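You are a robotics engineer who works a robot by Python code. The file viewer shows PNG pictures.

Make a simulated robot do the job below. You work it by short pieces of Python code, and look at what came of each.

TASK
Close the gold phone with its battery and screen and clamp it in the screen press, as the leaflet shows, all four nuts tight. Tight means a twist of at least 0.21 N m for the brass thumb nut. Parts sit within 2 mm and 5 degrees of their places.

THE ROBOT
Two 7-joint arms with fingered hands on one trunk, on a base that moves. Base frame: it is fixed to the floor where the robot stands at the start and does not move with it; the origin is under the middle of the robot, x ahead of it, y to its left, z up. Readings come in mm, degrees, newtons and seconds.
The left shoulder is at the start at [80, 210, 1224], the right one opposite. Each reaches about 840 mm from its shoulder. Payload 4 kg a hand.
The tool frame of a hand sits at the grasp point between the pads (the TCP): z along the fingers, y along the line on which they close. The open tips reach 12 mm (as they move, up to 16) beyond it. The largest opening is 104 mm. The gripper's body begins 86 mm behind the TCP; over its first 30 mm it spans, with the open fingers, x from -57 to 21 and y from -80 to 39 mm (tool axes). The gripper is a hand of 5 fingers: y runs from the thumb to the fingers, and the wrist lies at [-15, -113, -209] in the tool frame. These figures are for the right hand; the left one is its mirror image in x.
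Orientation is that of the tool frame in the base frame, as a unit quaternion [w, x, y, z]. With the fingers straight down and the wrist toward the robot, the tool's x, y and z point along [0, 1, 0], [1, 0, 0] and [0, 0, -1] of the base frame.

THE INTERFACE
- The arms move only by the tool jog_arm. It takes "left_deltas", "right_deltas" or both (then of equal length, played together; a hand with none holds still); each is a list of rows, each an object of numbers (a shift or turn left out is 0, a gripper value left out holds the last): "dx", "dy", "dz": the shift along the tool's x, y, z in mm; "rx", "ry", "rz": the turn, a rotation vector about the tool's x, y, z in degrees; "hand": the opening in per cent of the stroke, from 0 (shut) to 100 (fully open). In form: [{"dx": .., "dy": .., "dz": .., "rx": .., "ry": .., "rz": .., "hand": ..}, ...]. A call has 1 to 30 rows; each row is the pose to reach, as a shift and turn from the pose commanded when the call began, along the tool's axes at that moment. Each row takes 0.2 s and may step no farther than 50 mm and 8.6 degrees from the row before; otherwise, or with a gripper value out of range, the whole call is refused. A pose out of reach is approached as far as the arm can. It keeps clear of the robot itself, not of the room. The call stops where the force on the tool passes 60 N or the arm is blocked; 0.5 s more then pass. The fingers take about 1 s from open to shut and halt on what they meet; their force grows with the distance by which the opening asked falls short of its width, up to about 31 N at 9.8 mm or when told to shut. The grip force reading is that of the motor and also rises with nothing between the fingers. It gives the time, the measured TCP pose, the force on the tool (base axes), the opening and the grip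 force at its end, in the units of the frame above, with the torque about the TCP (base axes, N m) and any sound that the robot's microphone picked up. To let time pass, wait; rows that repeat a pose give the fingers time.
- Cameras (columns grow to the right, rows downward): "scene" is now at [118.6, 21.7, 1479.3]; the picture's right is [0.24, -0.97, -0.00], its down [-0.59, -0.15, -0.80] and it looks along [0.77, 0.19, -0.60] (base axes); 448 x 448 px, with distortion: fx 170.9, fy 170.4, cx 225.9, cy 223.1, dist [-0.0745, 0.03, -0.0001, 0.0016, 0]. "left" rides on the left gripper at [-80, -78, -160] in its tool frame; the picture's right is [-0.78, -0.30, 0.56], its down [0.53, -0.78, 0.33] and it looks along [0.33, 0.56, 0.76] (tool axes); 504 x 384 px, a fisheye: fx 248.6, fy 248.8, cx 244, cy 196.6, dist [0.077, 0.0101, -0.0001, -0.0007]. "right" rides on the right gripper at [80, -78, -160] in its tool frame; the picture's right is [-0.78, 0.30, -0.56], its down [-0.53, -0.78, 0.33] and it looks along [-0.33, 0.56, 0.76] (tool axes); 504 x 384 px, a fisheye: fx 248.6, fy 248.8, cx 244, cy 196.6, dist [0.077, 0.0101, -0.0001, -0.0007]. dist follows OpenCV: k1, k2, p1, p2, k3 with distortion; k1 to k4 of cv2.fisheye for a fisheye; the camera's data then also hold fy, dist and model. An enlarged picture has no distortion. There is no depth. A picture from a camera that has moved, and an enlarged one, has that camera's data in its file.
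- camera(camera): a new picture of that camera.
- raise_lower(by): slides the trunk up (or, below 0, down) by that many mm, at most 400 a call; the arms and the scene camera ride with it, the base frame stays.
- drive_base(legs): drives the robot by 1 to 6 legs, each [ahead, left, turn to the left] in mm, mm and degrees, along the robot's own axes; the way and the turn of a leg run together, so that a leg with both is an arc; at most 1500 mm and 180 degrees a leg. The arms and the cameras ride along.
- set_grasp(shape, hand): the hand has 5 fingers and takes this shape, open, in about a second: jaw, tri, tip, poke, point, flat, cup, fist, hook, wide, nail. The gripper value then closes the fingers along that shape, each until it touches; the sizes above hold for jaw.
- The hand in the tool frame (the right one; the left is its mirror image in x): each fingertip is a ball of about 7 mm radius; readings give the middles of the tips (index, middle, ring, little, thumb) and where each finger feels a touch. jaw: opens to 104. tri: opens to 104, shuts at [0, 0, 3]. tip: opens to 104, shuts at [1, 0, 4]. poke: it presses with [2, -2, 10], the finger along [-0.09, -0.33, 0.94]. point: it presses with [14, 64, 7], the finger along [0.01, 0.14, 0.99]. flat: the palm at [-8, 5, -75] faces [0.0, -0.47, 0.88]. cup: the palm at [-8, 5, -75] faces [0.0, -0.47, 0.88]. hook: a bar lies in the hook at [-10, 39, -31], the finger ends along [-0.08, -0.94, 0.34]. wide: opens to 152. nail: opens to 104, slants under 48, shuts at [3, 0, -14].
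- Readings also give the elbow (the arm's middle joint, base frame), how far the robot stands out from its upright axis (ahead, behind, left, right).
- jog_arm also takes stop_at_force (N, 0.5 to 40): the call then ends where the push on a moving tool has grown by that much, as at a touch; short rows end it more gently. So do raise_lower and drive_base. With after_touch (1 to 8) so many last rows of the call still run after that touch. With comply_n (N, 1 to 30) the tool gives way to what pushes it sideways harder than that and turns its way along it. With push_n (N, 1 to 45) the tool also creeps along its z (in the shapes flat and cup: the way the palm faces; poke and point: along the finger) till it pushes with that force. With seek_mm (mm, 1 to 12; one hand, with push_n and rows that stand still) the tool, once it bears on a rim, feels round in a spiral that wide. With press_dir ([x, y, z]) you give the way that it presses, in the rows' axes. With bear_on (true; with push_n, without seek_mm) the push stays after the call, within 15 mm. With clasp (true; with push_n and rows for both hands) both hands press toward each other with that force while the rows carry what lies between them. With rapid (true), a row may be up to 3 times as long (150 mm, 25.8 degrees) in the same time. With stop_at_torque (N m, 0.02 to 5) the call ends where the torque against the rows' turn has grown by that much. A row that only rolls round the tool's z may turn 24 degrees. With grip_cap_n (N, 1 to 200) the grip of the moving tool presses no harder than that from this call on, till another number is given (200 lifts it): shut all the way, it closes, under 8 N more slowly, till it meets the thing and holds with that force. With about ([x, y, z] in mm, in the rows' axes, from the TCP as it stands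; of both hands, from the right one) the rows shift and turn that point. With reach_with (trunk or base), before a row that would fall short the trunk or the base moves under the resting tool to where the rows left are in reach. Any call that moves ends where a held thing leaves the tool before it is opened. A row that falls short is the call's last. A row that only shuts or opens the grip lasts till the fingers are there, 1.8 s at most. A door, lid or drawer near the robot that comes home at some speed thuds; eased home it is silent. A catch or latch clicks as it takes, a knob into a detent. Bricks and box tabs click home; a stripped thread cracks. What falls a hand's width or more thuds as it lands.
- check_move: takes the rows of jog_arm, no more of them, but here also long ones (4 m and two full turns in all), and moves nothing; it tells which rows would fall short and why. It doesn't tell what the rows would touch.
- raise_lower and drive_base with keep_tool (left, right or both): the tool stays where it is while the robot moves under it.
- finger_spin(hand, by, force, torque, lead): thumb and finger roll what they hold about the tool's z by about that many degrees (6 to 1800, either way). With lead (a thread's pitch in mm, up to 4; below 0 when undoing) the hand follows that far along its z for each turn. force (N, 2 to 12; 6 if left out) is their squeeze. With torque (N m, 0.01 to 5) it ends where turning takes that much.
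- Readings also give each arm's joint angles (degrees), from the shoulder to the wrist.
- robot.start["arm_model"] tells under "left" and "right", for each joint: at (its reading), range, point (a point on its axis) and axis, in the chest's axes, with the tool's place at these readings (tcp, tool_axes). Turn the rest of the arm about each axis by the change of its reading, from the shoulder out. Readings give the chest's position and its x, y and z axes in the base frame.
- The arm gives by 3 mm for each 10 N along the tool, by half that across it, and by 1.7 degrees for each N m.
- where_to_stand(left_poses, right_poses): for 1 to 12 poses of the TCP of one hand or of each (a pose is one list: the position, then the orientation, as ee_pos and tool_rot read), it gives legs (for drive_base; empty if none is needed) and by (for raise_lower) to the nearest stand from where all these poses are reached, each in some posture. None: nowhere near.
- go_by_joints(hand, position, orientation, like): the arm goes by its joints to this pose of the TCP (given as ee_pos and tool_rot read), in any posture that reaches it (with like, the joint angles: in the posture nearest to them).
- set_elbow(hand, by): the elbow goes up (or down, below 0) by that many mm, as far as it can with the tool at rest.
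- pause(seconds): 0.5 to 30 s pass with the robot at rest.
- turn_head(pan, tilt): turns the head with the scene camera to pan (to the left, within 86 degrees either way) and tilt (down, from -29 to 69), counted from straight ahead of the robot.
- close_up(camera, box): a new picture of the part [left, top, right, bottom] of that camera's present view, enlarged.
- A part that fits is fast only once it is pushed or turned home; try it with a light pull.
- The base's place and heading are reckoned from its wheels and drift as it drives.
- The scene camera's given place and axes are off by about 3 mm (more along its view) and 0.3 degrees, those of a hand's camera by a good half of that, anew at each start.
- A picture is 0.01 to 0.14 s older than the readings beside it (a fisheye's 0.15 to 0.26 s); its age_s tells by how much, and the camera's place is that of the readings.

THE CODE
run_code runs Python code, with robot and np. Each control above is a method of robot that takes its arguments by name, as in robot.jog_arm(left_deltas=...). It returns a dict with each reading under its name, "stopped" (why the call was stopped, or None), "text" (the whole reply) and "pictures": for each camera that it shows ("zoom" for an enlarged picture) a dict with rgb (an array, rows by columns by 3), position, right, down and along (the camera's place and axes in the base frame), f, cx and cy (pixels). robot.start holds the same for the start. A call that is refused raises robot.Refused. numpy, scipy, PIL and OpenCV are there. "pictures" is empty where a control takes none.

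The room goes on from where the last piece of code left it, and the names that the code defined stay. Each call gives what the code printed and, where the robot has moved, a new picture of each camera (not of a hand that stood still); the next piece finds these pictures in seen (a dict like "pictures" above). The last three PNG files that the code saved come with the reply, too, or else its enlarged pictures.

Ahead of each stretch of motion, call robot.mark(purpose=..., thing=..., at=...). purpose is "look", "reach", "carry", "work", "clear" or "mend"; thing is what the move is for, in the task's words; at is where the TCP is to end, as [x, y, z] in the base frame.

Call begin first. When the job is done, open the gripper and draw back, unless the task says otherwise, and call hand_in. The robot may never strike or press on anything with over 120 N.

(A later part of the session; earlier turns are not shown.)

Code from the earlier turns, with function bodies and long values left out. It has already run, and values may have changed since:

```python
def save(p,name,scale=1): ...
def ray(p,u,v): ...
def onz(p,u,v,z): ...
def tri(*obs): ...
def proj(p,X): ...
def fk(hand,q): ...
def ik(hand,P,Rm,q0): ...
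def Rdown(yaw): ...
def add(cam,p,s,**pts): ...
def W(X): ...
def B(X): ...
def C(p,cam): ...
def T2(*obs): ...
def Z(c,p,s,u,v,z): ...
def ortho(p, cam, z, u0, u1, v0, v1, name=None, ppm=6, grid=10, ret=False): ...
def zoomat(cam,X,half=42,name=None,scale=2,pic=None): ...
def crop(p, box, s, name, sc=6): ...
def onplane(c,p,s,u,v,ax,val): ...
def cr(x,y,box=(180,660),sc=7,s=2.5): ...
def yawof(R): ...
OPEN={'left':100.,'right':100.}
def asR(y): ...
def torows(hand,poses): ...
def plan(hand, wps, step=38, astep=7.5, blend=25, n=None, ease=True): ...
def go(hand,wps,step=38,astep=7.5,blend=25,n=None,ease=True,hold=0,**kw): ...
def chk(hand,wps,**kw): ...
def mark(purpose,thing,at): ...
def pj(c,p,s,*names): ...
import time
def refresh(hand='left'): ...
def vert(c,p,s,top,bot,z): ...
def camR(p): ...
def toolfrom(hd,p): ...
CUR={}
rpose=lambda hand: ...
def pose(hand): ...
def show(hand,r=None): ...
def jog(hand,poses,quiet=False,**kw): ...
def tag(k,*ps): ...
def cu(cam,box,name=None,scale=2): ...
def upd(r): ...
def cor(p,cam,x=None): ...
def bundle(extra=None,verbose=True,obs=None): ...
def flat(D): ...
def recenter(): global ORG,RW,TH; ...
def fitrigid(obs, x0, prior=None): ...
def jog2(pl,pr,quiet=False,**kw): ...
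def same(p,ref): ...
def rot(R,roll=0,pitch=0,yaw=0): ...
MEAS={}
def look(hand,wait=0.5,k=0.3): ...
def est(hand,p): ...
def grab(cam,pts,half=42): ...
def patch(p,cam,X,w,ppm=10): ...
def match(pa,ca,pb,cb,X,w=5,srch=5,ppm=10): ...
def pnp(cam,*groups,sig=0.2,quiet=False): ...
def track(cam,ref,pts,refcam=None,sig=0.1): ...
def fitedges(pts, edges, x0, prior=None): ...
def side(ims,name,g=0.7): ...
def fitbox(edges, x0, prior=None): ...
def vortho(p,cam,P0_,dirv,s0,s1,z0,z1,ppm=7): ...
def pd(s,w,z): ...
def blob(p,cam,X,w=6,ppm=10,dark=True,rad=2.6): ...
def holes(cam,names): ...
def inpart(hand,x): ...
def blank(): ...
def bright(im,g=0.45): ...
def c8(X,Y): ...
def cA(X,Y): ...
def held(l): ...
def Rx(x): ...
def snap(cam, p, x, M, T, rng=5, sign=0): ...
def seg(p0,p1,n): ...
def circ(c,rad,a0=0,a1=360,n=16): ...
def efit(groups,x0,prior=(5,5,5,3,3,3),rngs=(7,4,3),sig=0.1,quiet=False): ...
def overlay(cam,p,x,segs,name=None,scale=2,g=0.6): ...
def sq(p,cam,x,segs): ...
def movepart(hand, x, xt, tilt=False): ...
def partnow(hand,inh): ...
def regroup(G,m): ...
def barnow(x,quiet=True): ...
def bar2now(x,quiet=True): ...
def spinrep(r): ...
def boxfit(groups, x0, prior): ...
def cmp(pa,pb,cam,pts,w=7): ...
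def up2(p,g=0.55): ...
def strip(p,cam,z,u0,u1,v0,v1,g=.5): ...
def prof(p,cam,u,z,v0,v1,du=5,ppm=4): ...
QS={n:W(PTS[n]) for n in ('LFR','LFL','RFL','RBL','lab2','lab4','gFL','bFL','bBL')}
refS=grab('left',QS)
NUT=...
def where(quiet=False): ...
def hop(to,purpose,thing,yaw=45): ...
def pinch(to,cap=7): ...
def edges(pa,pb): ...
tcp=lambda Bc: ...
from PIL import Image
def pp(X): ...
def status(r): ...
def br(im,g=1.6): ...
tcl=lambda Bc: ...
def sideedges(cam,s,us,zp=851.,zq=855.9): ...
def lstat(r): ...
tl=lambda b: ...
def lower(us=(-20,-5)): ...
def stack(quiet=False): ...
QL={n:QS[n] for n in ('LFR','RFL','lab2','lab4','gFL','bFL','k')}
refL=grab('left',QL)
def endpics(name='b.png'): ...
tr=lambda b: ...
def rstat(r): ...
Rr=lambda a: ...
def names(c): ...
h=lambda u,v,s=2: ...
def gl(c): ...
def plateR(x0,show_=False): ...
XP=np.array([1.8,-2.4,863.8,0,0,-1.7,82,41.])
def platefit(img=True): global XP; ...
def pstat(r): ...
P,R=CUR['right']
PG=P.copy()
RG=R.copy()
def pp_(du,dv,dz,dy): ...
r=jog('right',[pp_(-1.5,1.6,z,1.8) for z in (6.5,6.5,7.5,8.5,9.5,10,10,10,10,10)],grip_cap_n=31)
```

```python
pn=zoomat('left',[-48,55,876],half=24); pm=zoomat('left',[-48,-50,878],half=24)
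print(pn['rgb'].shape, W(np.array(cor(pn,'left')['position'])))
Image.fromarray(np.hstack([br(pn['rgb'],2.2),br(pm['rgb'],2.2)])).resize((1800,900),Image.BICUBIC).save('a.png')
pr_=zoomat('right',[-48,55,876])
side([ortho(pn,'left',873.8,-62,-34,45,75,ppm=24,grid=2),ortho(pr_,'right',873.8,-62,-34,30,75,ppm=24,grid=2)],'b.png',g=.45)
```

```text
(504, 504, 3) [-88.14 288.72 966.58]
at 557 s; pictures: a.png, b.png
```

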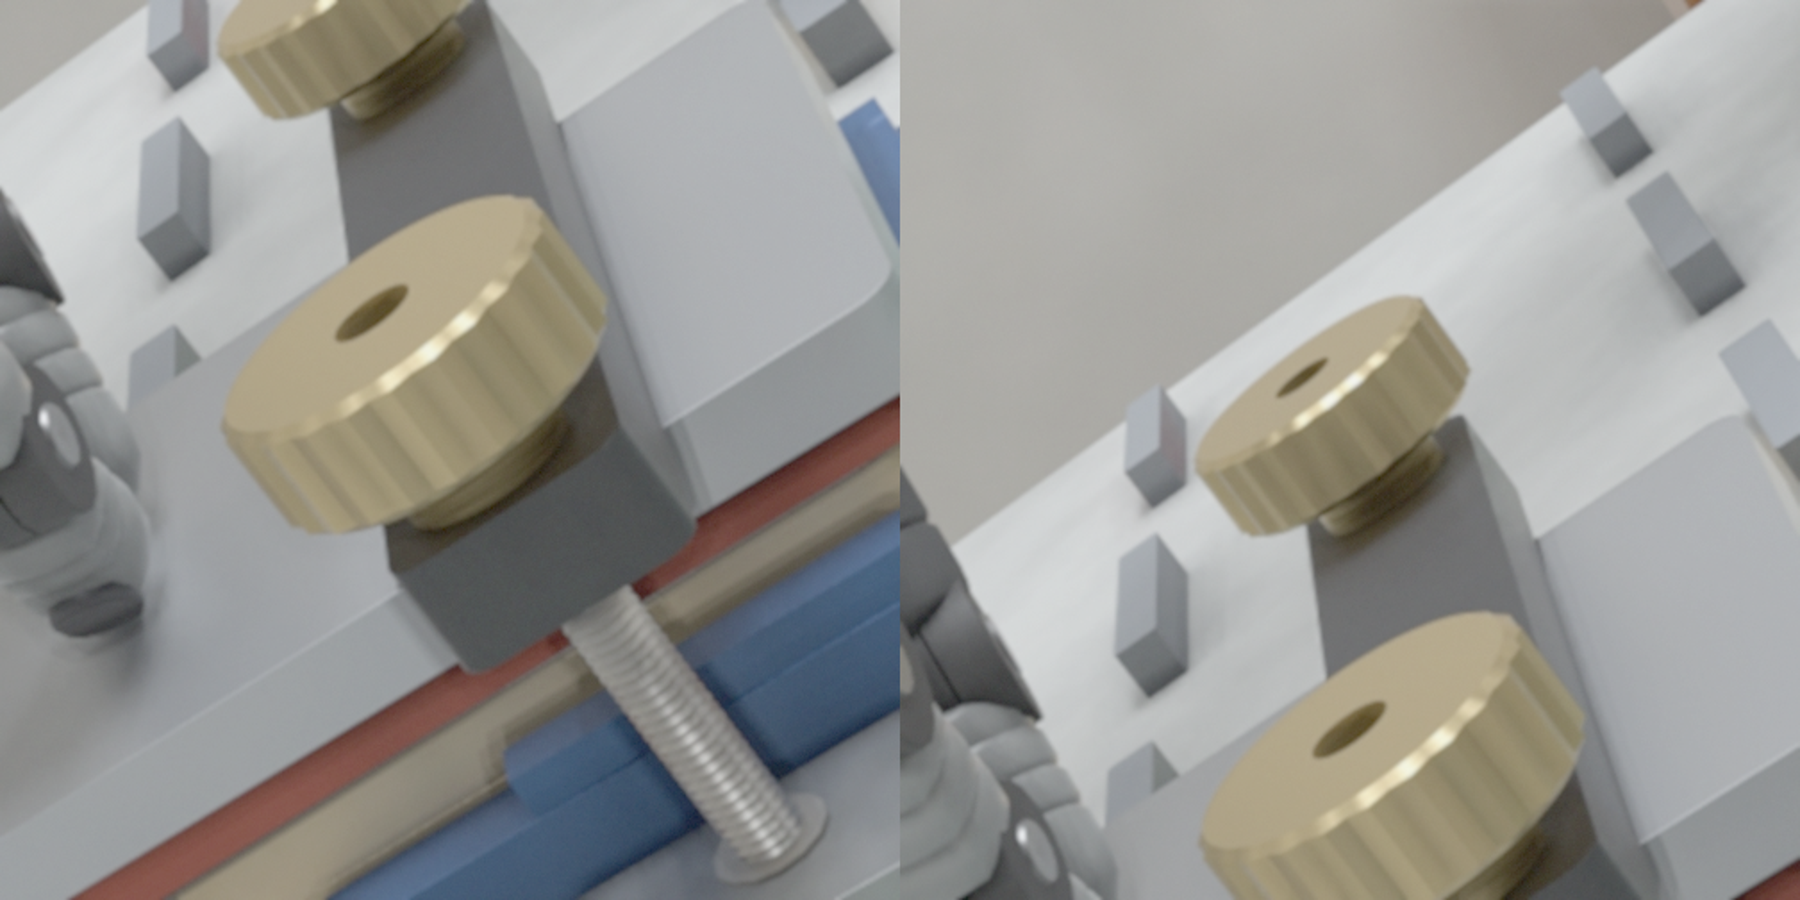

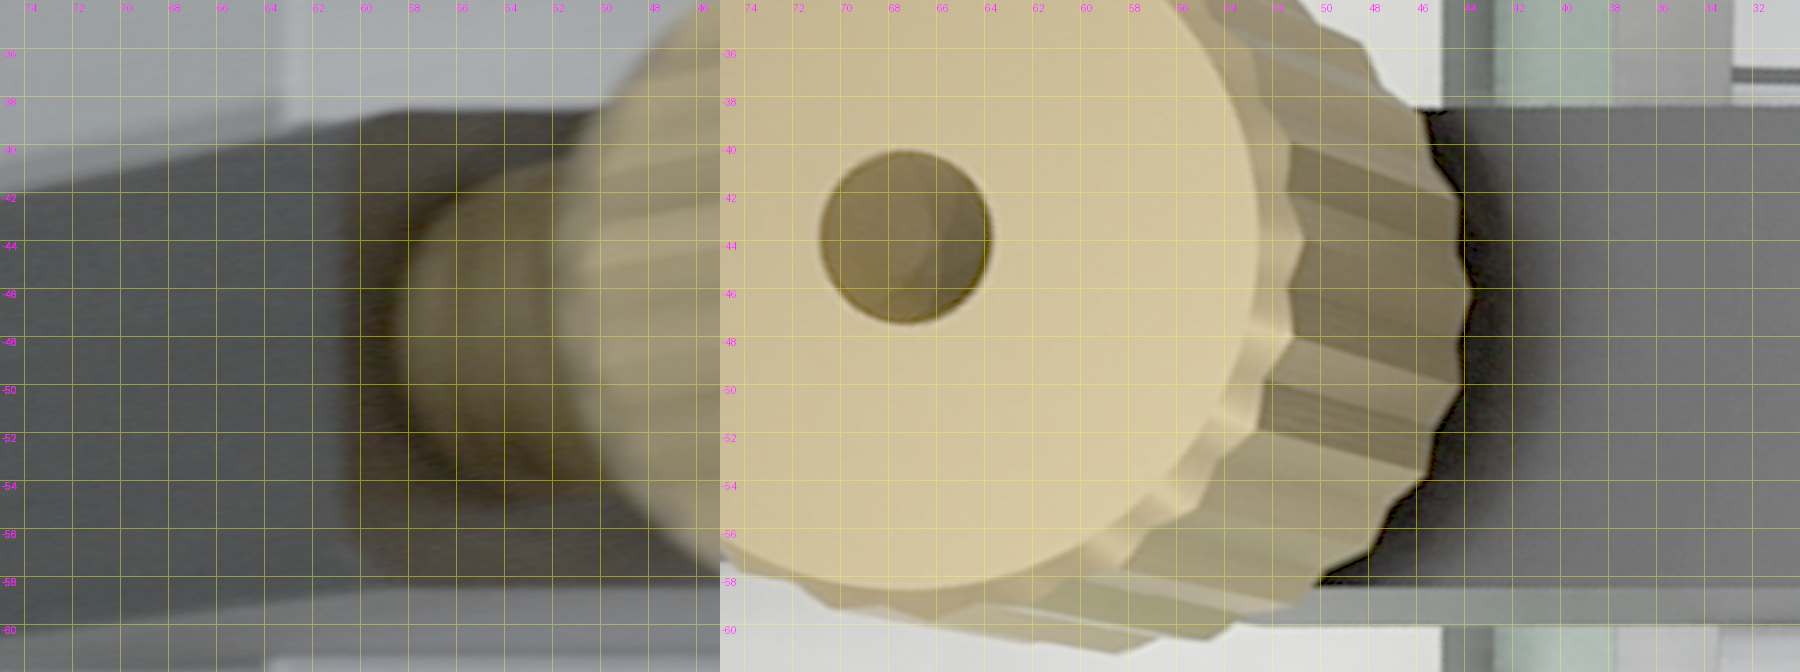

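```python
pn2=zoomat('left',[-48,55,866],half=30)
side([ortho(pn2,'left',863.8,-72,-24,30,72,ppm=24,grid=2),ortho(pr_,'right',863.8,-72,-24,30,55,ppm=24,grid=2)],'b.png',g=.45)
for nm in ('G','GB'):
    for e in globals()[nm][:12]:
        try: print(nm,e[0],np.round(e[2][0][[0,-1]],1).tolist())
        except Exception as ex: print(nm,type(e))
```

```text
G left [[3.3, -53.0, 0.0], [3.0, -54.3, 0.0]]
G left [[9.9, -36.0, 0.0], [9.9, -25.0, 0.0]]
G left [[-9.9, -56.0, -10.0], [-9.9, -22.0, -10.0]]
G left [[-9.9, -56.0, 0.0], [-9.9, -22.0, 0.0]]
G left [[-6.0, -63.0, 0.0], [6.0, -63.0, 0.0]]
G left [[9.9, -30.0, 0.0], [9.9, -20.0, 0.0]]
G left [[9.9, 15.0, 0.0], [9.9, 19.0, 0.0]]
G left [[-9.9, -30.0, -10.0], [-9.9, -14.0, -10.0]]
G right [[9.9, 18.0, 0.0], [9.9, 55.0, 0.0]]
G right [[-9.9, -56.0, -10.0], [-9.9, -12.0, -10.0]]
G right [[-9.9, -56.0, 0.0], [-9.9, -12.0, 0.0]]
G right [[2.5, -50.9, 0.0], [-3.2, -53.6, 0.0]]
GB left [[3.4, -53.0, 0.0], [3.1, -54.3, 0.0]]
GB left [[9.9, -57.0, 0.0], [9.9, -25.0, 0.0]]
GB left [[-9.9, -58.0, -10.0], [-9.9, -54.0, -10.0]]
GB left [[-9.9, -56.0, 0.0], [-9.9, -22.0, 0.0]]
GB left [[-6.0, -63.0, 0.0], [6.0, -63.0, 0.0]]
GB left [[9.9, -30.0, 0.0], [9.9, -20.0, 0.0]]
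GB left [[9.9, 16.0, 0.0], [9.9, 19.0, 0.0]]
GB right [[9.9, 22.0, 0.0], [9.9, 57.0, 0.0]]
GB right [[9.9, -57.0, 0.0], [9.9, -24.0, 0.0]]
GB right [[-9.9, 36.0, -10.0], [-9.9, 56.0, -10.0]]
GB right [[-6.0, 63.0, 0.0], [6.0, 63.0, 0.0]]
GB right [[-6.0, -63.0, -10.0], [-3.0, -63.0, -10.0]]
at 557 s; pictures: b.png
```

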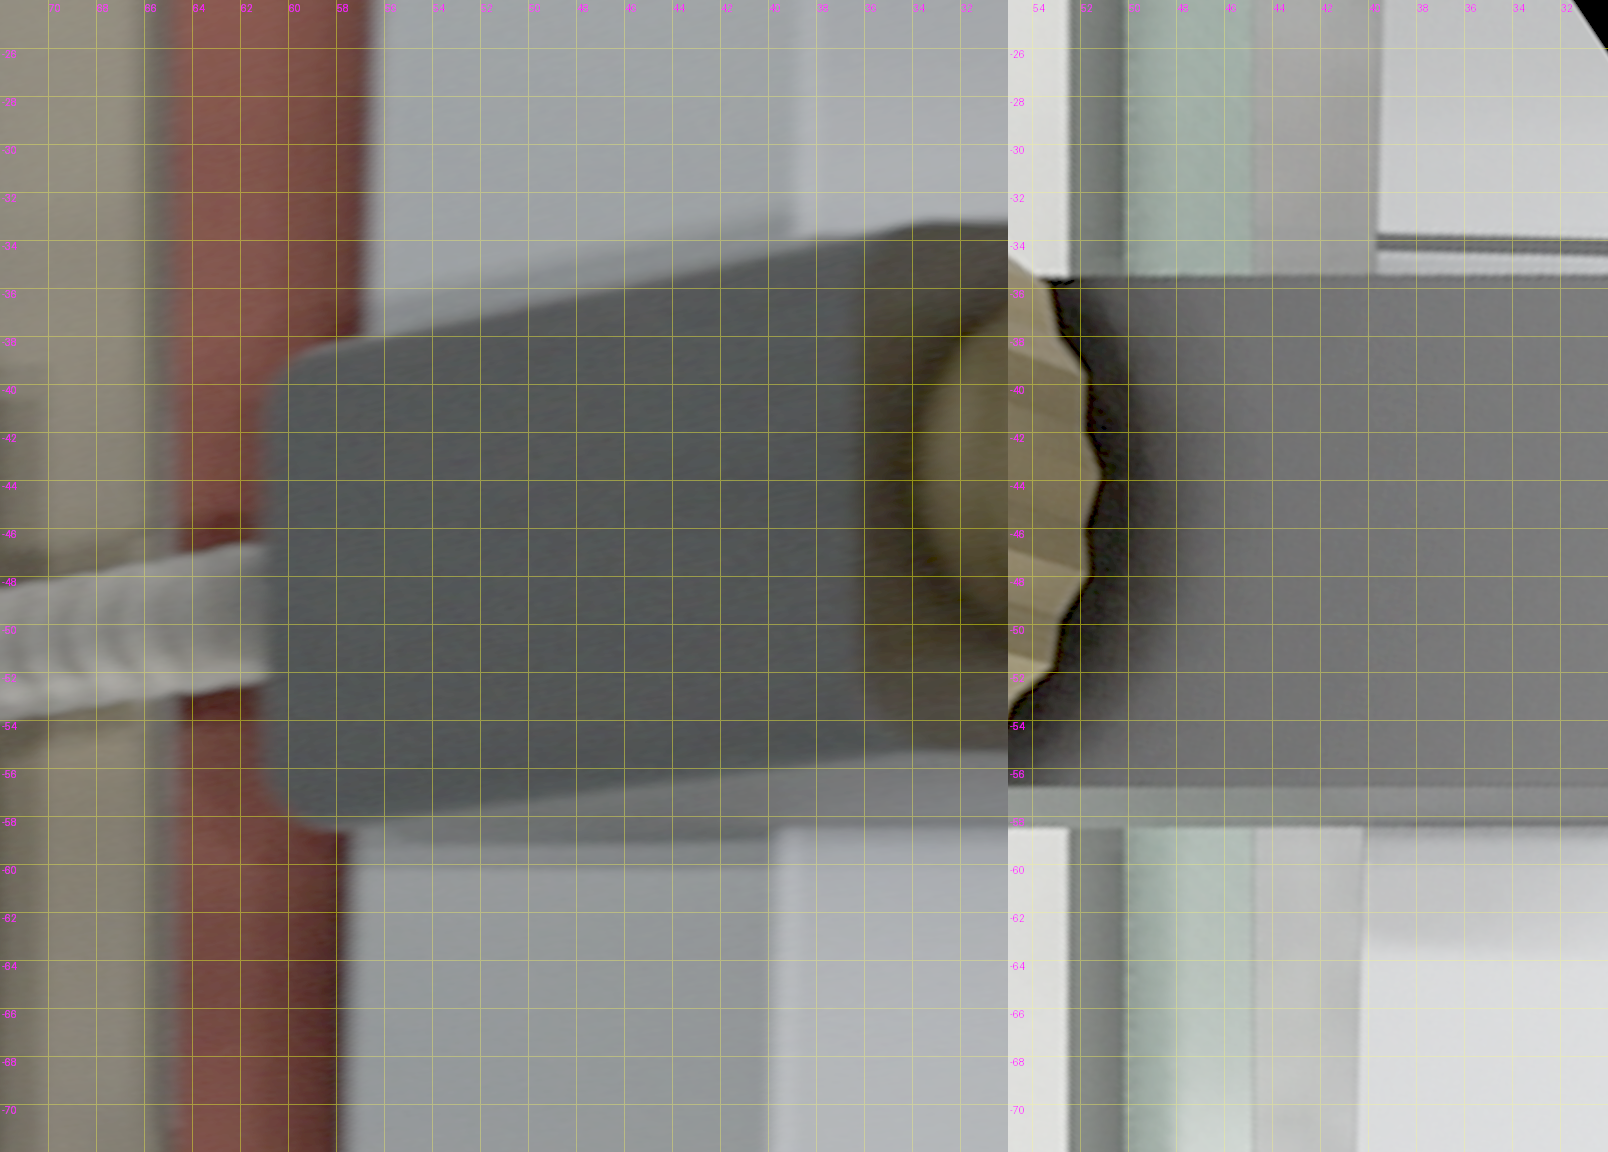

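```python
CUR['right']=MEAS['right']; OPEN['right']=4
P,R=pose('right'); N=NUT['FR']; Rt=Rdown(45)
mark('mend','nut',[N[0],N[1],887.8])
r=go('right',[(np.r_[P[:2],905],R,30),(np.r_[N[:2],912],Rt,39),(np.r_[N[:2],890.8],Rt,38)],step=20,blend=11,hold=2)
time.sleep(.3); gg=where(); P,R=MEAS['right']; print('nut in tool',R.T@(N-P))
def nutz(k,cam='left'):
    p=zoomat(cam,NUT[k]); uv,q=blob(p,cam,NUT[k],w=10,rad=2.7); X=onplane(cam,p,1,uv[0],uv[1],1,NUT[k][1]); return X,q,p
track('left',refL,QL)
for k in NUT:
    X,q,p=nutz(k); print(k,np.round(X,2),round(q))
```

```text
right read [-46.67 -53.12 888.5 ] yaw 44.95 [-0.07 -0.09] gap 39.2 grip 0.0 F [-0.13 -0.05  0.3 ] T [0.01 0.01 0.02] t 559.7
   right_mean force: [-0.04, -0.23, -0.32]
   right_fingertips: [[-0.5, 27.2, 3.8], [-9.2, -3.0, -46.2], [-25.2, -6.8, -56.1], [-35.8, -9.1, -62.3], [0.0, -27.2, 2.9]]
[('FR', 31), ('FL', 43), ('BL', 54), ('BR', 38), ('LFR', 93), ('RFL', 101)]
right pnp [ 0.51 -0.03  0.19 -0.02 -0.14 -0.01] res [0.18 0.05 0.13 3.06 0.07 0.15]
right est [-47.16 -53.4  888.73] yaw 44.96 aim [-48.05 -53.   890.8 ]
nut in tool [ 0.91 -0.35 -0.09]
[('LFR', 1.0), ('RFL', 1.0), ('lab2', 0.99), ('lab4', 0.99), ('gFL', 0.99), ('bFL', 0.94), ('k', 0.0), ('NFL', 0.99), ('NFR', 0.0)]
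left pnp [-0.73 -1.28  0.37  0.02  0.06  0.01] res [0.03 0.12 0.08 0.01 0.24 0.14 0.02]
left est [ -9.33 130.27 887.82] yaw -90.27 aim [ -9.   129.58 888.67]
FR [-48.04 -53.   889.08] 35
FL [-48.27  53.   889.35] 44
BL [ 47.98  53.   889.08] 64
BR [ 47.97 -53.1  890.17] 2
at 560 s; pictures: scene, right, 3039_zoom.png, 3041_zoom.png, 3043_zoom.png
```

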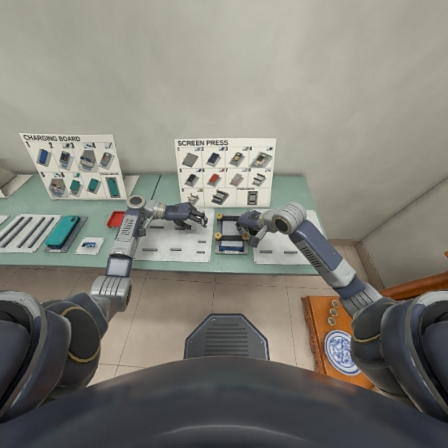

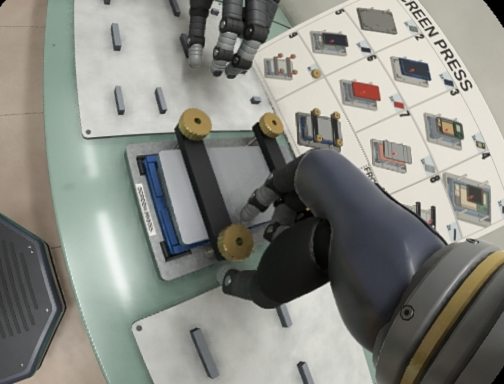

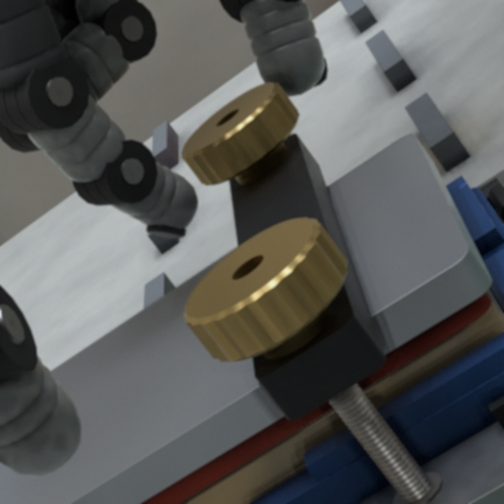

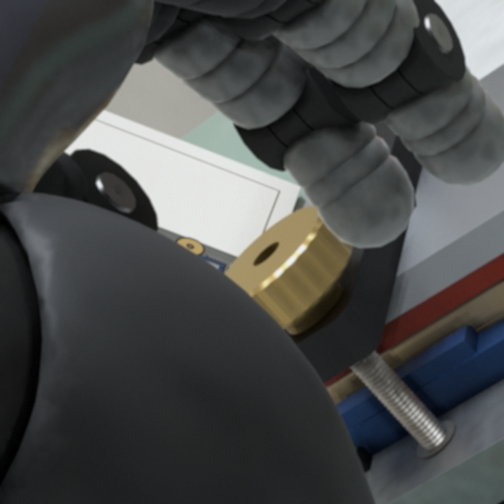

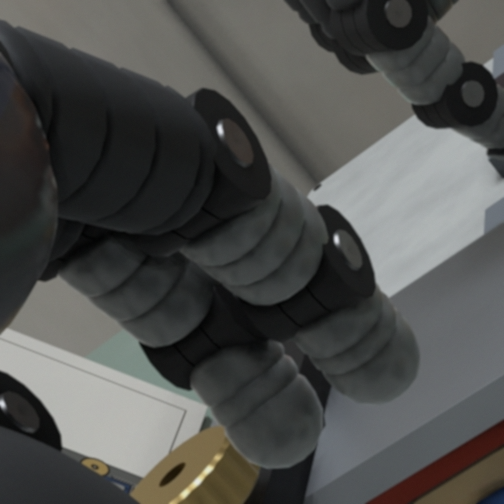

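```python
pinch('FR',7)
r=upd(robot.finger_spin(hand='right',by=-260,force=7,lead=-1)); CUR.pop('right',None); spinrep(r)
time.sleep(.3); track('left',refL,QL)
for k in ('FR','FL'):
    X,q,p=nutz(k); print(k,np.round(X,2),round(q))
pn2=zoomat('left',[-48,55,866],half=30)
side([ortho(pn2,'left',863.8,-72,-24,30,72,ppm=20,grid=2)],'b.png',g=.45)
```

```text
right read [-46.94 -53.22 888.  ] yaw 44.95 [-0.13 -0.19] gap 22.9 grip 7.4 F [-1.13 -2.02 -0.6 ] T [-0.01 -0.01 -0.04] t 562.1
   right_mean force: [-0.4, -1.21, 0.19]
   right_fingertips: [[1.2, 18.5, 3.7], [-8.2, -2.9, -56.8], [-24.9, -6.3, -63.4], [-36.2, -6.2, -68.0], [-0.2, -18.7, 3.4]]
   right_touch: [[1.5, 13.3, 3.9], -, -, -, [0.4, -13.9, 3.3]]
['time_s: 586.3', 'right_ee_pos: [788.8, 121.3, 890.7]', 'right_force: [0.2, 0.9, 0.3]', 'right_mean force: [0.16, 0.02, 0.17]', 'right_wrist_torque: [0.01, -0.01, 0.02]', 'right_finger_gap: 30.3', 'right_grasp_force: 0.0', 'right_fingertips: [[-0.4, 22.0, 3.3], [-8.6, -4.4, -46.9], [-24.7, -7.8, -56.1], [-36.3, -8.3, -62.2], [0.6, -25.2, 2.9]]', 'fingers rolled: -260.0', 'strokes: 3']
[('LFR', 1.0), ('RFL', 1.0), ('lab2', 0.99), ('lab4', 0.99), ('gFL', 0.99), ('bFL', 0.95), ('k', 0.0), ('NFL', 0.99), ('NFR', 0.98)]
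left pnp [-0.77 -1.35  0.34  0.02  0.07 -0.  ] res [0.02 0.08 0.13 0.01 0.25 0.14 0.01 0.89]
left est [ -9.39 130.26 887.88] yaw -90.27 aim [ -9.   129.58 888.67]
FR [-48.17 -53.   889.73] 36
FL [-48.17  53.   889.35] 40
at 586 s; pictures: scene, right, b.png
```

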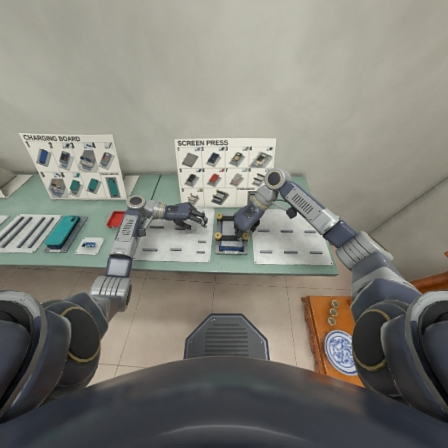

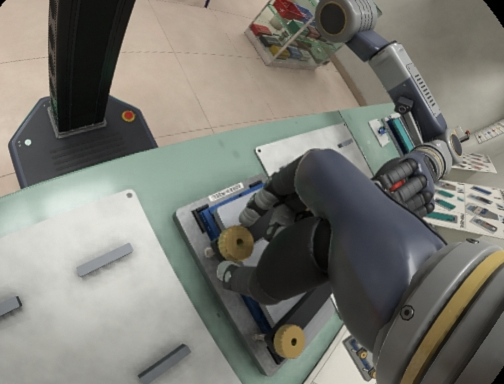

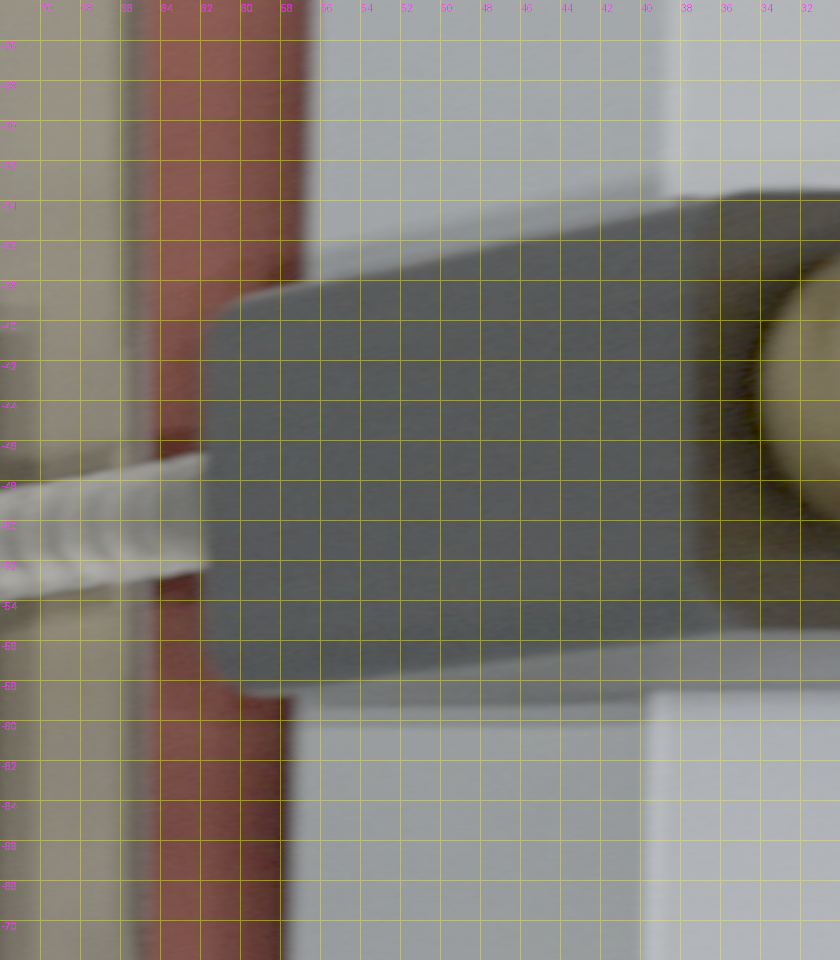

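```python
NUT['FR'][2]=889.6; NUT['BL'][2]=889.0
gg=where(); P,R=pose('right'); OPEN['right']=30; N=NUT['BL']; Rt=Rdown(-5)
CUR['left']=MEAS['left']
pr=plan('right',[(np.r_[P[:2],911],R,38),(np.r_[N[:2],912],Rt,39),(np.r_[N[:2],890.8],Rt,38)],22,8,11,None,True)
pl=plan('left',[(np.array([-11,252,894.]),Rdown(-80),50)],20,6,12,None,True); print(len(pr),len(pl))
n=max(len(pl),len(pr))+2; pl+= [pl[-1]]*(n-len(pl)); pr+=[pr[-1]]*(n-len(pr))
for p_,R_,g_ in pr: print(np.round(p_),round(yawof(R_)),end=' | ')
stroke=[(pr[-1][0],Rdown(y),38) for y in (20,45,70,95,120,140)]
c=robot.check_move(right_deltas=torows('right',pr[:-2]+stroke)); print(c['text'][:300])
```

```text
[('FR', 30), ('BR', 52), ('LFR', 128), ('RFL', 84), ('LFL', 70)]
right pnp [ 1.47  0.03 -0.75 -0.09 -0.15 -0.04] res [0.3  0.12 0.05 0.03 0.03]
right est [-48.39 -53.13 890.54] yaw 124.95 aim [-47.08 -50.85 890.7 ]
20 8
[-48. -53. 901.] 125 | [-45. -50. 911.] 121 | [-40. -43. 911.] 113 | [-34. -37. 911.] 105 | [-28. -31. 911.] 98 | [-22. -24. 911.] 90 | [-17. -18. 911.] 82 | [-11. -12. 911.] 74 | [ -5.  -5. 911.] 67 | [  1.   1. 912.] 59 | [  6.   7. 912.] 51 | [ 12.  13. 912.] 43 | [ 18.  20. 912.] 36 | [ 24.  26. 912.] 28 | [ 29.  32. 912.] 20 | [ 35.  39. 912.] 12 | [ 41.  45. 912.] 5 | [ 46.  51. 911.] -3 | [ 48.  53. 898.] -5 | [ 48.  53. 891.] -5 | [ 48.  53. 891.] -5 | [ 48.  53. 891.] -5 | every row is in reach
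right fingertips at the last pose, as now bent (base frame): [[811.0, 262.0, 887.0], [839.0, 264.0, 938.0], [846.0, 278.0, 947.0], [850.0, 288.0, 953.0], [857.0, 249.0, 887.0]]
at 586 s; pictures: scene, 3070_zoom.png, 3071_zoom.png, 3072_zoom.png
```

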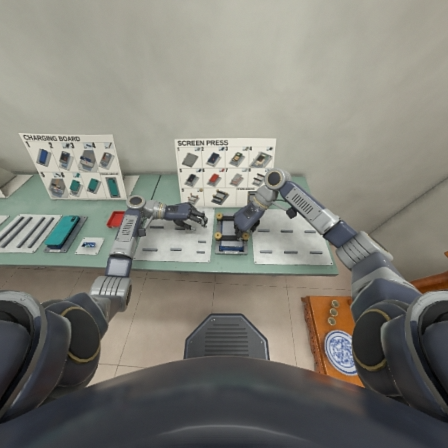

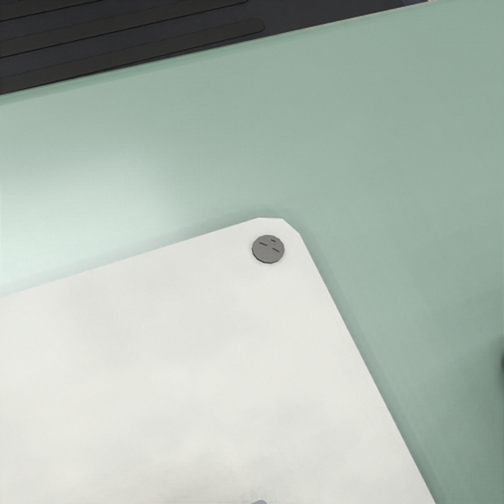

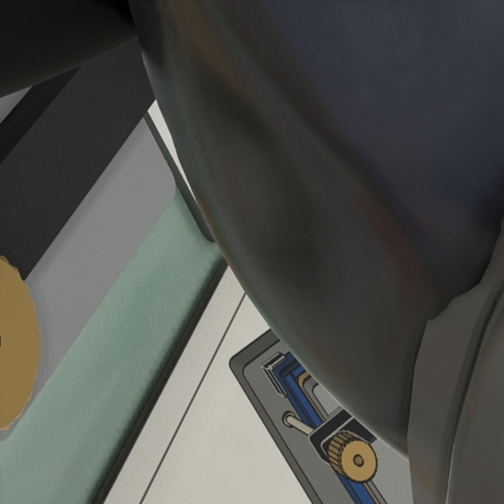

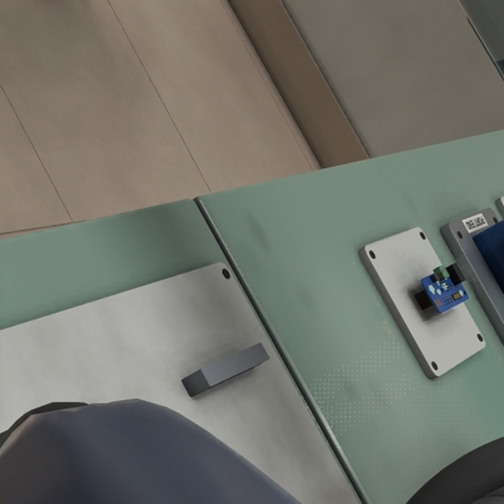

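```python
mark('mend','nut',[N[0],N[1],888.3])
r=upd(robot.jog_arm(left_deltas=torows('left',pl),right_deltas=torows('right',pr)))
print(r['stopped']); show('left',r); show('right',r)
CUR['left']=(pl[-1][0],pl[-1][1]); CUR['right']=(pr[-1][0],Rt); OPEN['right']=38.; OPEN['left']=50.
time.sleep(.3); gg=where(); P,R=MEAS['right']; print('nut in tool',R.T@(N-P))
track('left',refS,QS)
def nutzs(ks=NUT):
    for k in ks:
        X,q,p=nutz(k); print(k,np.round(X,2),round(q),end=' | ')
    print()
nutzs()
fb0=zoomat('left',[48,55,866],half=30)
side([ortho(fb0,'left',863.8,24,72,30,72,ppm=20,grid=2)],'b.png',g=.45)
```

```text
None
left read [-11.3 253.1 894.1] yaw -79.87 [-0.01 -0.11] gap 50.2 grip 0.1 F [ 0.77 -0.24 -0.1 ] T [ 0.02  0.   -0.01] t 591.4
   left_mean force: [-0.1, -0.14, 0.05]
   left_fingertips: [[-8.9, 33.0, 4.0], [9.1, 32.9, 4.2], [25.0, -7.1, -55.3], [36.4, -7.4, -62.0], [0.6, -33.1, 2.8]]
right read [ 47.56  55.28 891.7 ] yaw -4.92 [-0.02  0.26] gap 38.0 grip 0.1 F [-0.05 -0.85 -0.4 ] T [ 0.    0.   -0.04] t 591.4
   right_mean force: [-0.18, 0.2, 0.06]
   right_fingertips: [[0.0, 26.6, 4.4], [-9.4, -2.5, -46.5], [-25.0, -7.5, -55.5], [-36.3, -8.3, -62.2], [-0.2, -27.8, 2.8]]
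[('FL', 51), ('BL', 25), ('BR', 30), ('LBR', 97)]
right pnp [ 1.71 -0.25  1.02  0.08 -0.2  -0.1 ] res [0.25 0.39 0.55 0.06]
right est [ 47.51  54.69 892.37] yaw -4.68 aim [ 48.05  53.   890.8 ]
nut in tool [-1.66  0.68  3.36]
[('LFR', 1.0), ('LFL', 1.0), ('RFL', 1.0), ('RBL', 1.0), ('lab2', 1.0), ('lab4', 1.0), ('gFL', 1.0), ('bFL', 0.99), ('bBL', 0.97), ('k', 0.99)]
left pnp [ 0.28  0.19 -1.66  0.05  0.04 -0.03] res [0.04 0.04 0.05 0.06 0.02 0.03 0.09 0.06 0.09 0.32]
left est [-11.55 255.66 893.41] yaw -79.95 aim [-11. 252. 894.]
FR [-47.98 -53.   889.53] 42 | FL [-48.11  53.   889.12] 36 | BL [ 48.11  53.   888.66] 36 | BR [ 42.62 -53.1  891.4 ] 14 |
at 591 s; pictures: scene, right, left, b.png
```

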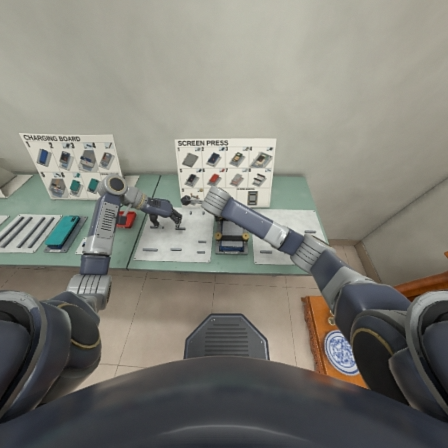

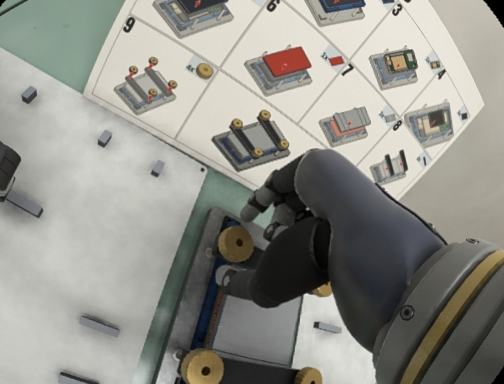

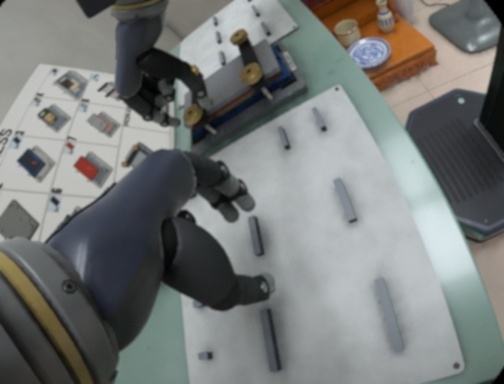

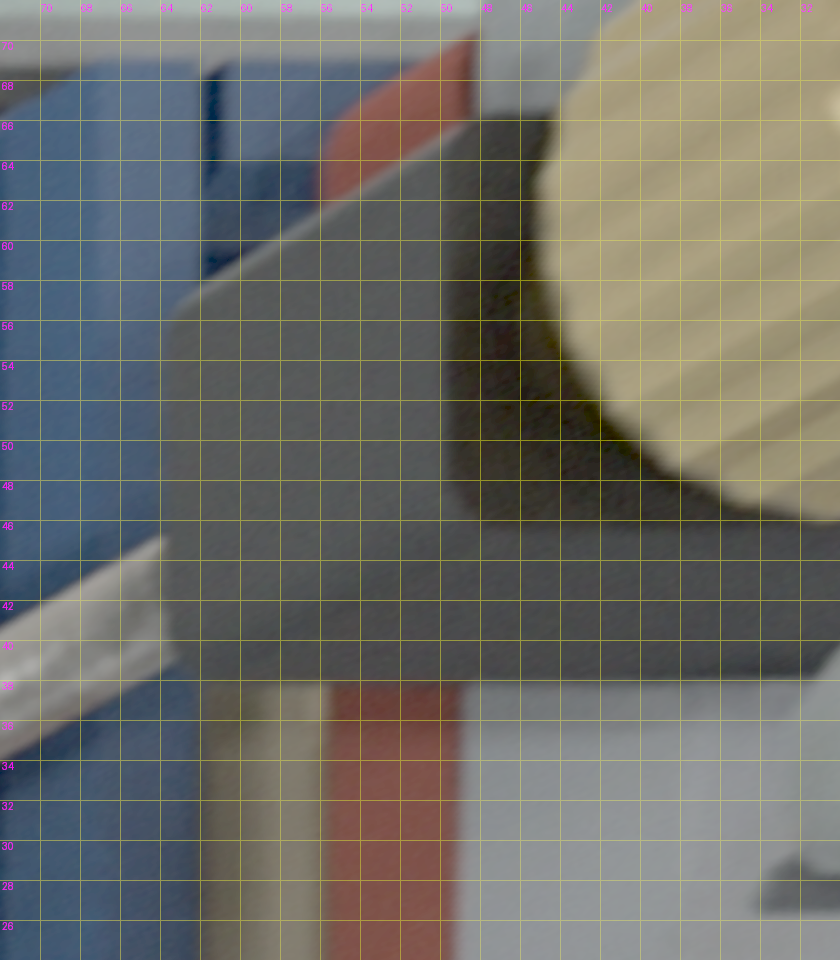

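```python
NUT['BL'][2]=888.85
pinch('BL',12)
P,R=CUR['right']; y0=yawof(R)
r=jog('right',[(P+[0,0,.4*i/8],rot(R,yaw=d),0) for i,d in enumerate((10,30,52,74,96,118,136,145,145))])
time.sleep(.3); track('left',refS,QS); nutzs(('FL','BL')); c0=CUR['right']; gg=where(); P1,R1=MEAS['right']; print('nut in tool',R1.T@(NUT['BL']-P1)); CUR['right']=c0
```

```text
right read [ 48.98  54.3  886.3 ] yaw -4.92 [-0.02  0.26] gap 23.4 grip 6.0 F [ 1.39  1.13 -0.4 ] T [-0.   -0.03  0.  ] t 593.3
   right_mean force: [0.05, 0.96, 0.02]
   right_fingertips: [[-0.6, 18.0, 4.7], [-8.0, -3.2, -55.4], [-25.4, -7.2, -62.6], [-36.4, -6.6, -67.7], [-0.3, -21.6, 2.6]]
   right_touch: [[-0.1, 12.8, 4.0], -, -, -, [-0.8, -15.3, 2.6]]
right read [ 48.52  53.52 888.1 ] yaw 140.11 [ 0.14 -0.09] gap 21.1 grip 12.3 F [-1.5   3.74  0.3 ] T [ 0.04  0.02 -0.04] t 595.5
   right_fingertips: [[-0.6, 18.0, 4.7], [-7.9, -2.2, -59.3], [-24.9, -3.9, -64.7], [-36.5, -5.9, -70.2], [0.9, -18.5, 3.3]]
   right_touch: [[-0.2, 13.8, 3.9], -, -, -, [0.3, -13.4, 3.1]]
[('LFR', 1.0), ('LFL', 1.0), ('RFL', 1.0), ('RBL', 0.43), ('lab2', 1.0), ('lab4', 1.0), ('gFL', 1.0), ('bFL', 0.98), ('bBL', 0.99), ('k', 1.0)]
left pnp [ 0.65  0.2  -0.54  0.06  0.05 -0.04] res [0.07 0.04 0.05 0.02 0.05 0.09 0.05 0.12 0.18]
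left est [-10.89 255.24 892.85] yaw -79.96 aim [-11. 252. 894.]
FL [-48.03  53.   889.18] 47 | BL [ 48.73  53.   888.82] 26 | 
[('FR', 85), ('FL', 55), ('BL', 27), ('BR', 52), ('LFR', 128), ('RFL', 96), ('LBR', 68)]
right pnp [ 1.44  0.48  0.21 -0.21 -0.26  0.  ] res [0.18 0.24 0.26 2.11 0.23 0.08 0.28]
right est [ 48.6   52.83 888.37] yaw 139.98 aim [ 47.71  53.18 889.  ]
nut in tool [ 0.23  0.53 -0.49]
at 596 s; pictures: scene, right, 3127_zoom.png, 3128_zoom.png, 3129_zoom.png
```

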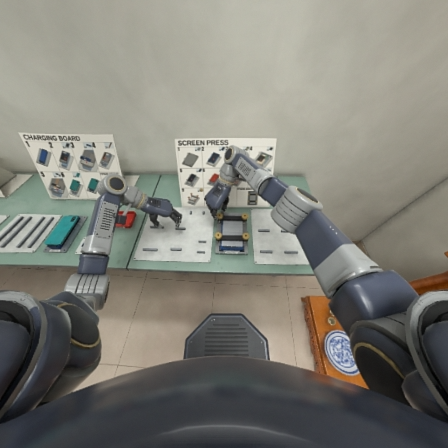

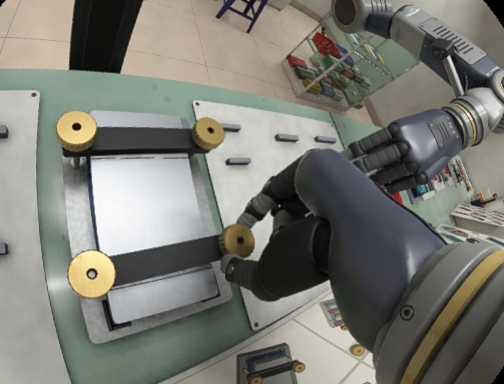

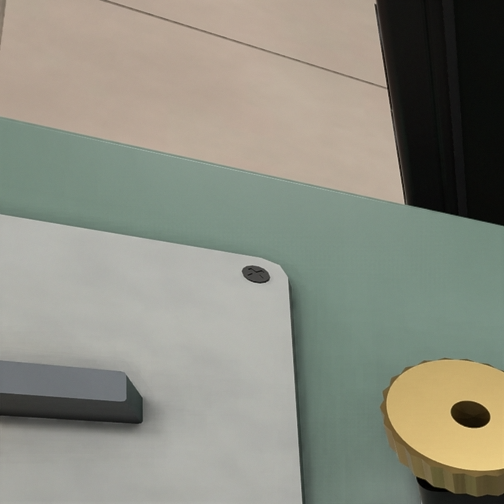

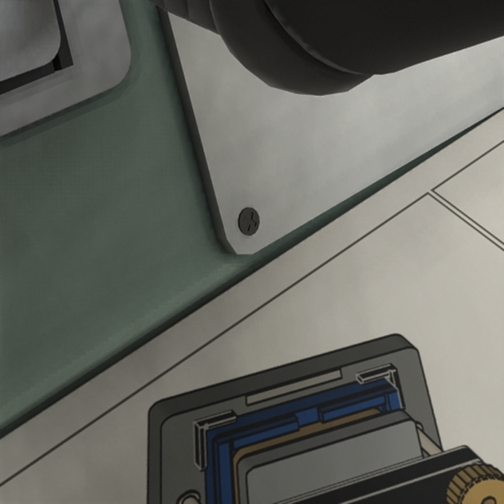

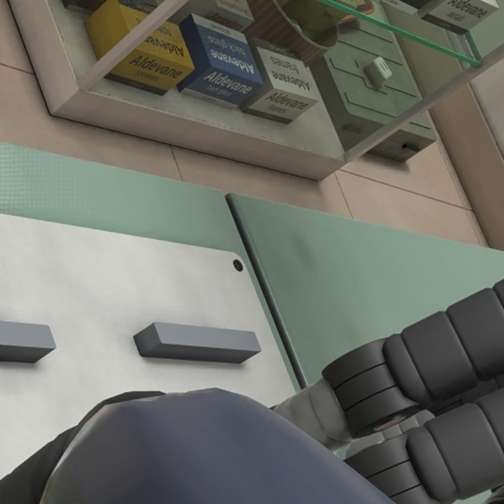

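```python
q1=zoomat('right',[75,-25,864]); q2=zoomat('right',[75,20,864]); q3=zoomat('right',[-75,0,864]); q4=zoomat('right',[0,-40,864]); q5=zoomat('right',[0,38,864])
print(W(np.array(cor(q1,'right')['position'])))
gs=[('right',q1,(0,1,-32,-8,0)),('right',q2,(0,1,8,30,0)),('right',q3,(0,-1,-25,25,0)),('right',q4,(1,-1,-18,18,0)),('right',q5,(1,1,-20,20,0))]
x,_=boxfit(gs,[1.8,-2.45,864,0,0,-1.4,82,41],[3,3,.2,.1,.1,3,1,.5])
side([ortho(q1,'right',864,58,98,-52,-10,ppm=16,grid=2),ortho(q1,'right',851,58,98,-52,-10,ppm=16,grid=2)],'b.png',g=.6)
P,R=CUR['right']; P=P+[0.2,0,0]
back=[(P,R,20),(P,R,36),(P,R,36)]+[(P,rot(R,yaw=-d),36) for d in (12,34,56,78,100,122,138,145)]
Rb=back[-1][1]
r=jog('right',back+[(P,Rb,0),(P,Rb,0)],grip_cap_n=12)
r=jog('right',[(P+[0,0,.3*i/6],rot(Rb,yaw=d),0) for i,d in enumerate((10,30,52,74,94,105,105))]+[(P+[0,0,.3],rot(Rb,yaw=105),38)]*2)
time.sleep(.3); track('left',refS,QS); nutzs()
```

```text
[  55.47  -56.02 1046.79]
box [  1.72  -2.64 864.01   0.     0.01  -1.5   82.21  41.05] res [ 0. -0. -0.  0. -0.]
right read [ 48.86  53.05 888.5 ] yaw -5.08 [0.04 0.16] gap 23.2 grip 12.0 F [ 0.91  0.8  -0.1 ] T [-0.02  0.01 -0.02] t 600.7
   right_mean force: [0.45, 0.08, 0.1]
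   right_fingertips: [[0.4, 17.1, 3.9], [-9.0, -2.9, -53.7], [-25.2, -6.7, -61.4], [-36.1, -8.1, -68.0], [0.1, -19.9, 3.3]]
   right_touch: [[0.6, 13.2, 4.1], -, -, -, [-0.8, -13.5, 2.8]]
right read [ 49.55  52.4  887.9 ] yaw 99.87 [ 0.07 -0.36] gap 38.5 grip 0.0 F [ 0.39 -0.83 -0.4 ] T [-0.04 -0.01  0.04] t 603.8
   right_mean force: [-0.05, 0.24, 0.07]
   right_fingertips: [[0.4, 27.4, 3.6], [-9.6, -3.4, -48.0], [-25.2, -7.2, -56.2], [-36.7, -8.2, -63.3], [0.1, -27.9, 2.7]]
[('LFR', 1.0), ('LFL', 1.0), ('RFL', 1.0), ('RBL', 0.0), ('lab2', 1.0), ('lab4', 1.0), ('gFL', 1.0), ('bFL', 0.98), ('bBL', 0.95), ('k', 1.0)]
left pnp [-0.24  0.29  0.46  0.05 -0.01  0.08] res [0.06 0.04 0.03 0.06 0.06 0.05 0.07 0.07 0.2 ]
left est [-10.79 254.35 893.27] yaw -79.95 aim [-11. 252. 894.]
FR [-48.01 -53.   889.62] 52 | FL [-48.13  53.   889.18] 49 | BL [ 48.02  53.   889.38] 38 | BR [ 48.   -53.1  889.31] 40 |
at 604 s; pictures: scene, right, b.png
```

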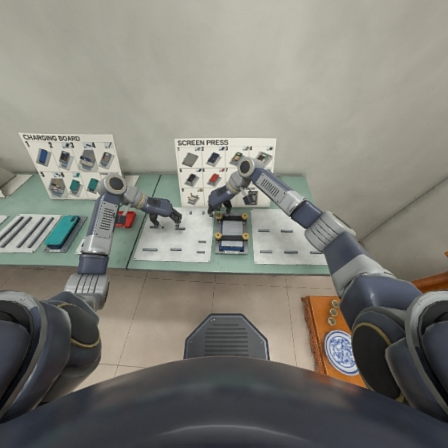

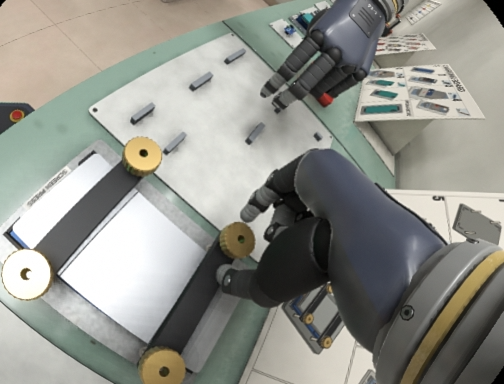

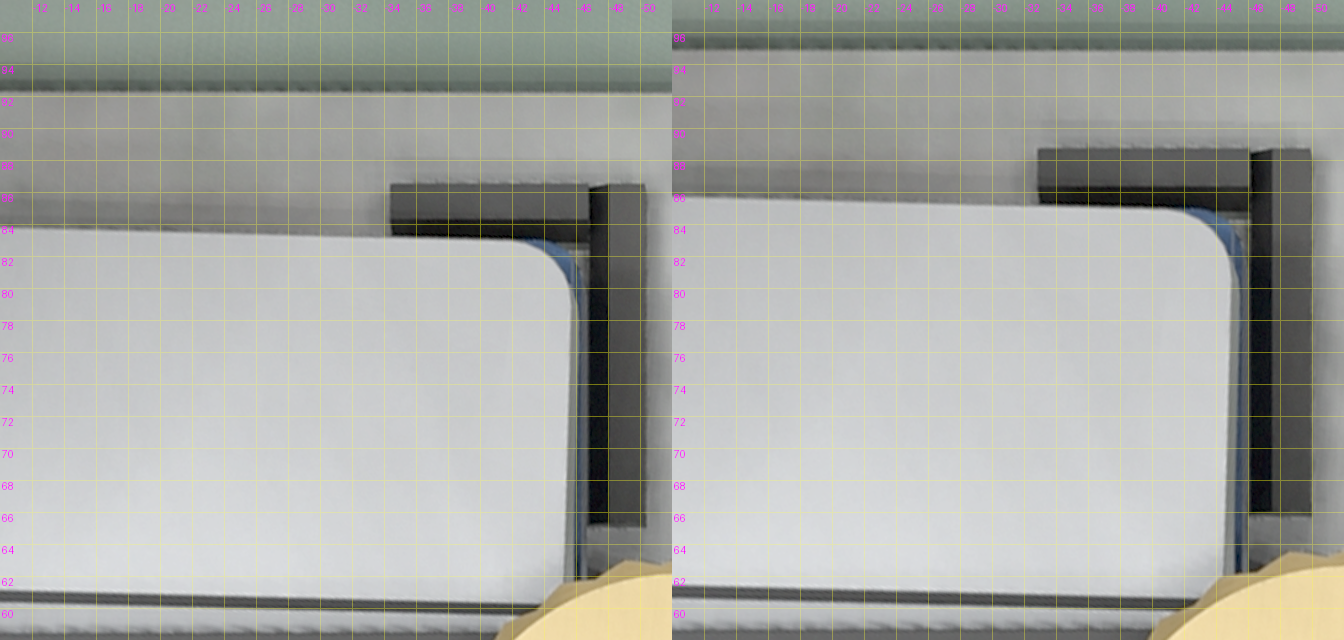

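```python
NUT['FR'][2]=889.7; NUT['FL'][2]=889.3; NUT['BL'][2]=889.5; NUT['BR'][2]=889.35
gg=where(); P,R=pose('right'); OPEN['right']=38; RV=Rdown(88.5)
mark('mend','plate',[-1,-2.3,862.3])
r=go('right',[(np.r_[P[:2],912],R,45),(np.array([-1,-2.0,914]),RV,96),(np.array([-1,-2.0,890]),RV,98),(np.array([-1,-2.0,862.5]),RV,94)],step=15,blend=10,hold=2)
time.sleep(.3); gg=where(); P,R=MEAS['right']
print('tips',[np.round(P+R@np.array(t),1) for t in (r['right_fingertips'][0],r['right_fingertips'][4])])
XP[:3]=1.7,-2.6,864; platefit()
track('left',refS,QS); pa=zoomat('left',[-50,30,855]); pb=zoomat('left',[45,30,855])
L,li=sideedges('left',1,(-69,-24,22)); print('left edges (plate u,v; pad u,v)',np.round(L,1).tolist())
Image.fromarray(np.hstack([br(li[1]['rgb']),br(li[0]['rgb'])])).save('a.png')
```

```text
[('FR', 97), ('FL', 84), ('BL', 25), ('BR', 34), ('LFR', 115), ('LFL', 101)]
right pnp [ 0.5  -0.07  0.04 -0.08 -0.09 -0.08] res [0.72 0.28 0.12 0.19 0.05 0.06]
right est [ 48.86  51.3  888.74] yaw 99.94 aim [ 47.91  53.18 889.3 ]
right read [ -0.46  -1.53 860.8 ] yaw 88.86 [-0.09  0.14] gap 95.9 grip 0.0 F [ 0.31 -0.03 -0.4 ] T [0.01 0.02 0.  ] t 606.6
   right_mean force: [-0.28, -0.53, 0.12]
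   right_fingertips: [[1.6, 51.6, 4.4], [-9.4, -3.6, -47.2], [-25.3, -6.3, -54.7], [-36.5, -9.3, -61.7], [0.0, -57.2, 2.3]]
[('FR', 79), ('FL', 45), ('BR', 41), ('LFR', 124), ('LFL', 76)]
right pnp [ 0.66  0.55  0.61 -0.01 -0.04 -0.12] res [0.82 0.22 0.06 0.14 0.09]
right est [ -1.48  -2.4  861.81] yaw 88.81 aim [ -1.   -2.  862.5]
tips [array([ -2. ,  49.2, 857.4]), array([ -2.7, -59.6, 859.6])]
box [  1.9   -2.53 863.85   0.01   0.01  -1.46  82.    41.09] res [-0.  0.  0. -0.]
[('LFR', 1.0), ('LFL', 1.0), ('RFL', 1.0), ('RBL', 1.0), ('lab2', 1.0), ('lab4', 1.0), ('gFL', 1.0), ('bFL', 0.99), ('bBL', 0.97), ('k', 1.0)]
left pnp [-0.48  0.21  0.53  0.03  0.05  0.06] res [0.1  0.07 0.07 0.16 0.04 0.05 0.05 0.06 0.15 0.14]
left est [-10.73 254.1  893.26] yaw -79.95 aim [-11. 252. 894.]
left edges (plate u,v; pad u,v) [[-69.8, 39.8, -69.0, 36.6], [-25.9, 38.9, -24.0, 37.0], [19.0, 37.7, 22.0, 37.2]]
at 607 s; pictures: scene, right, b.png, a.png
```

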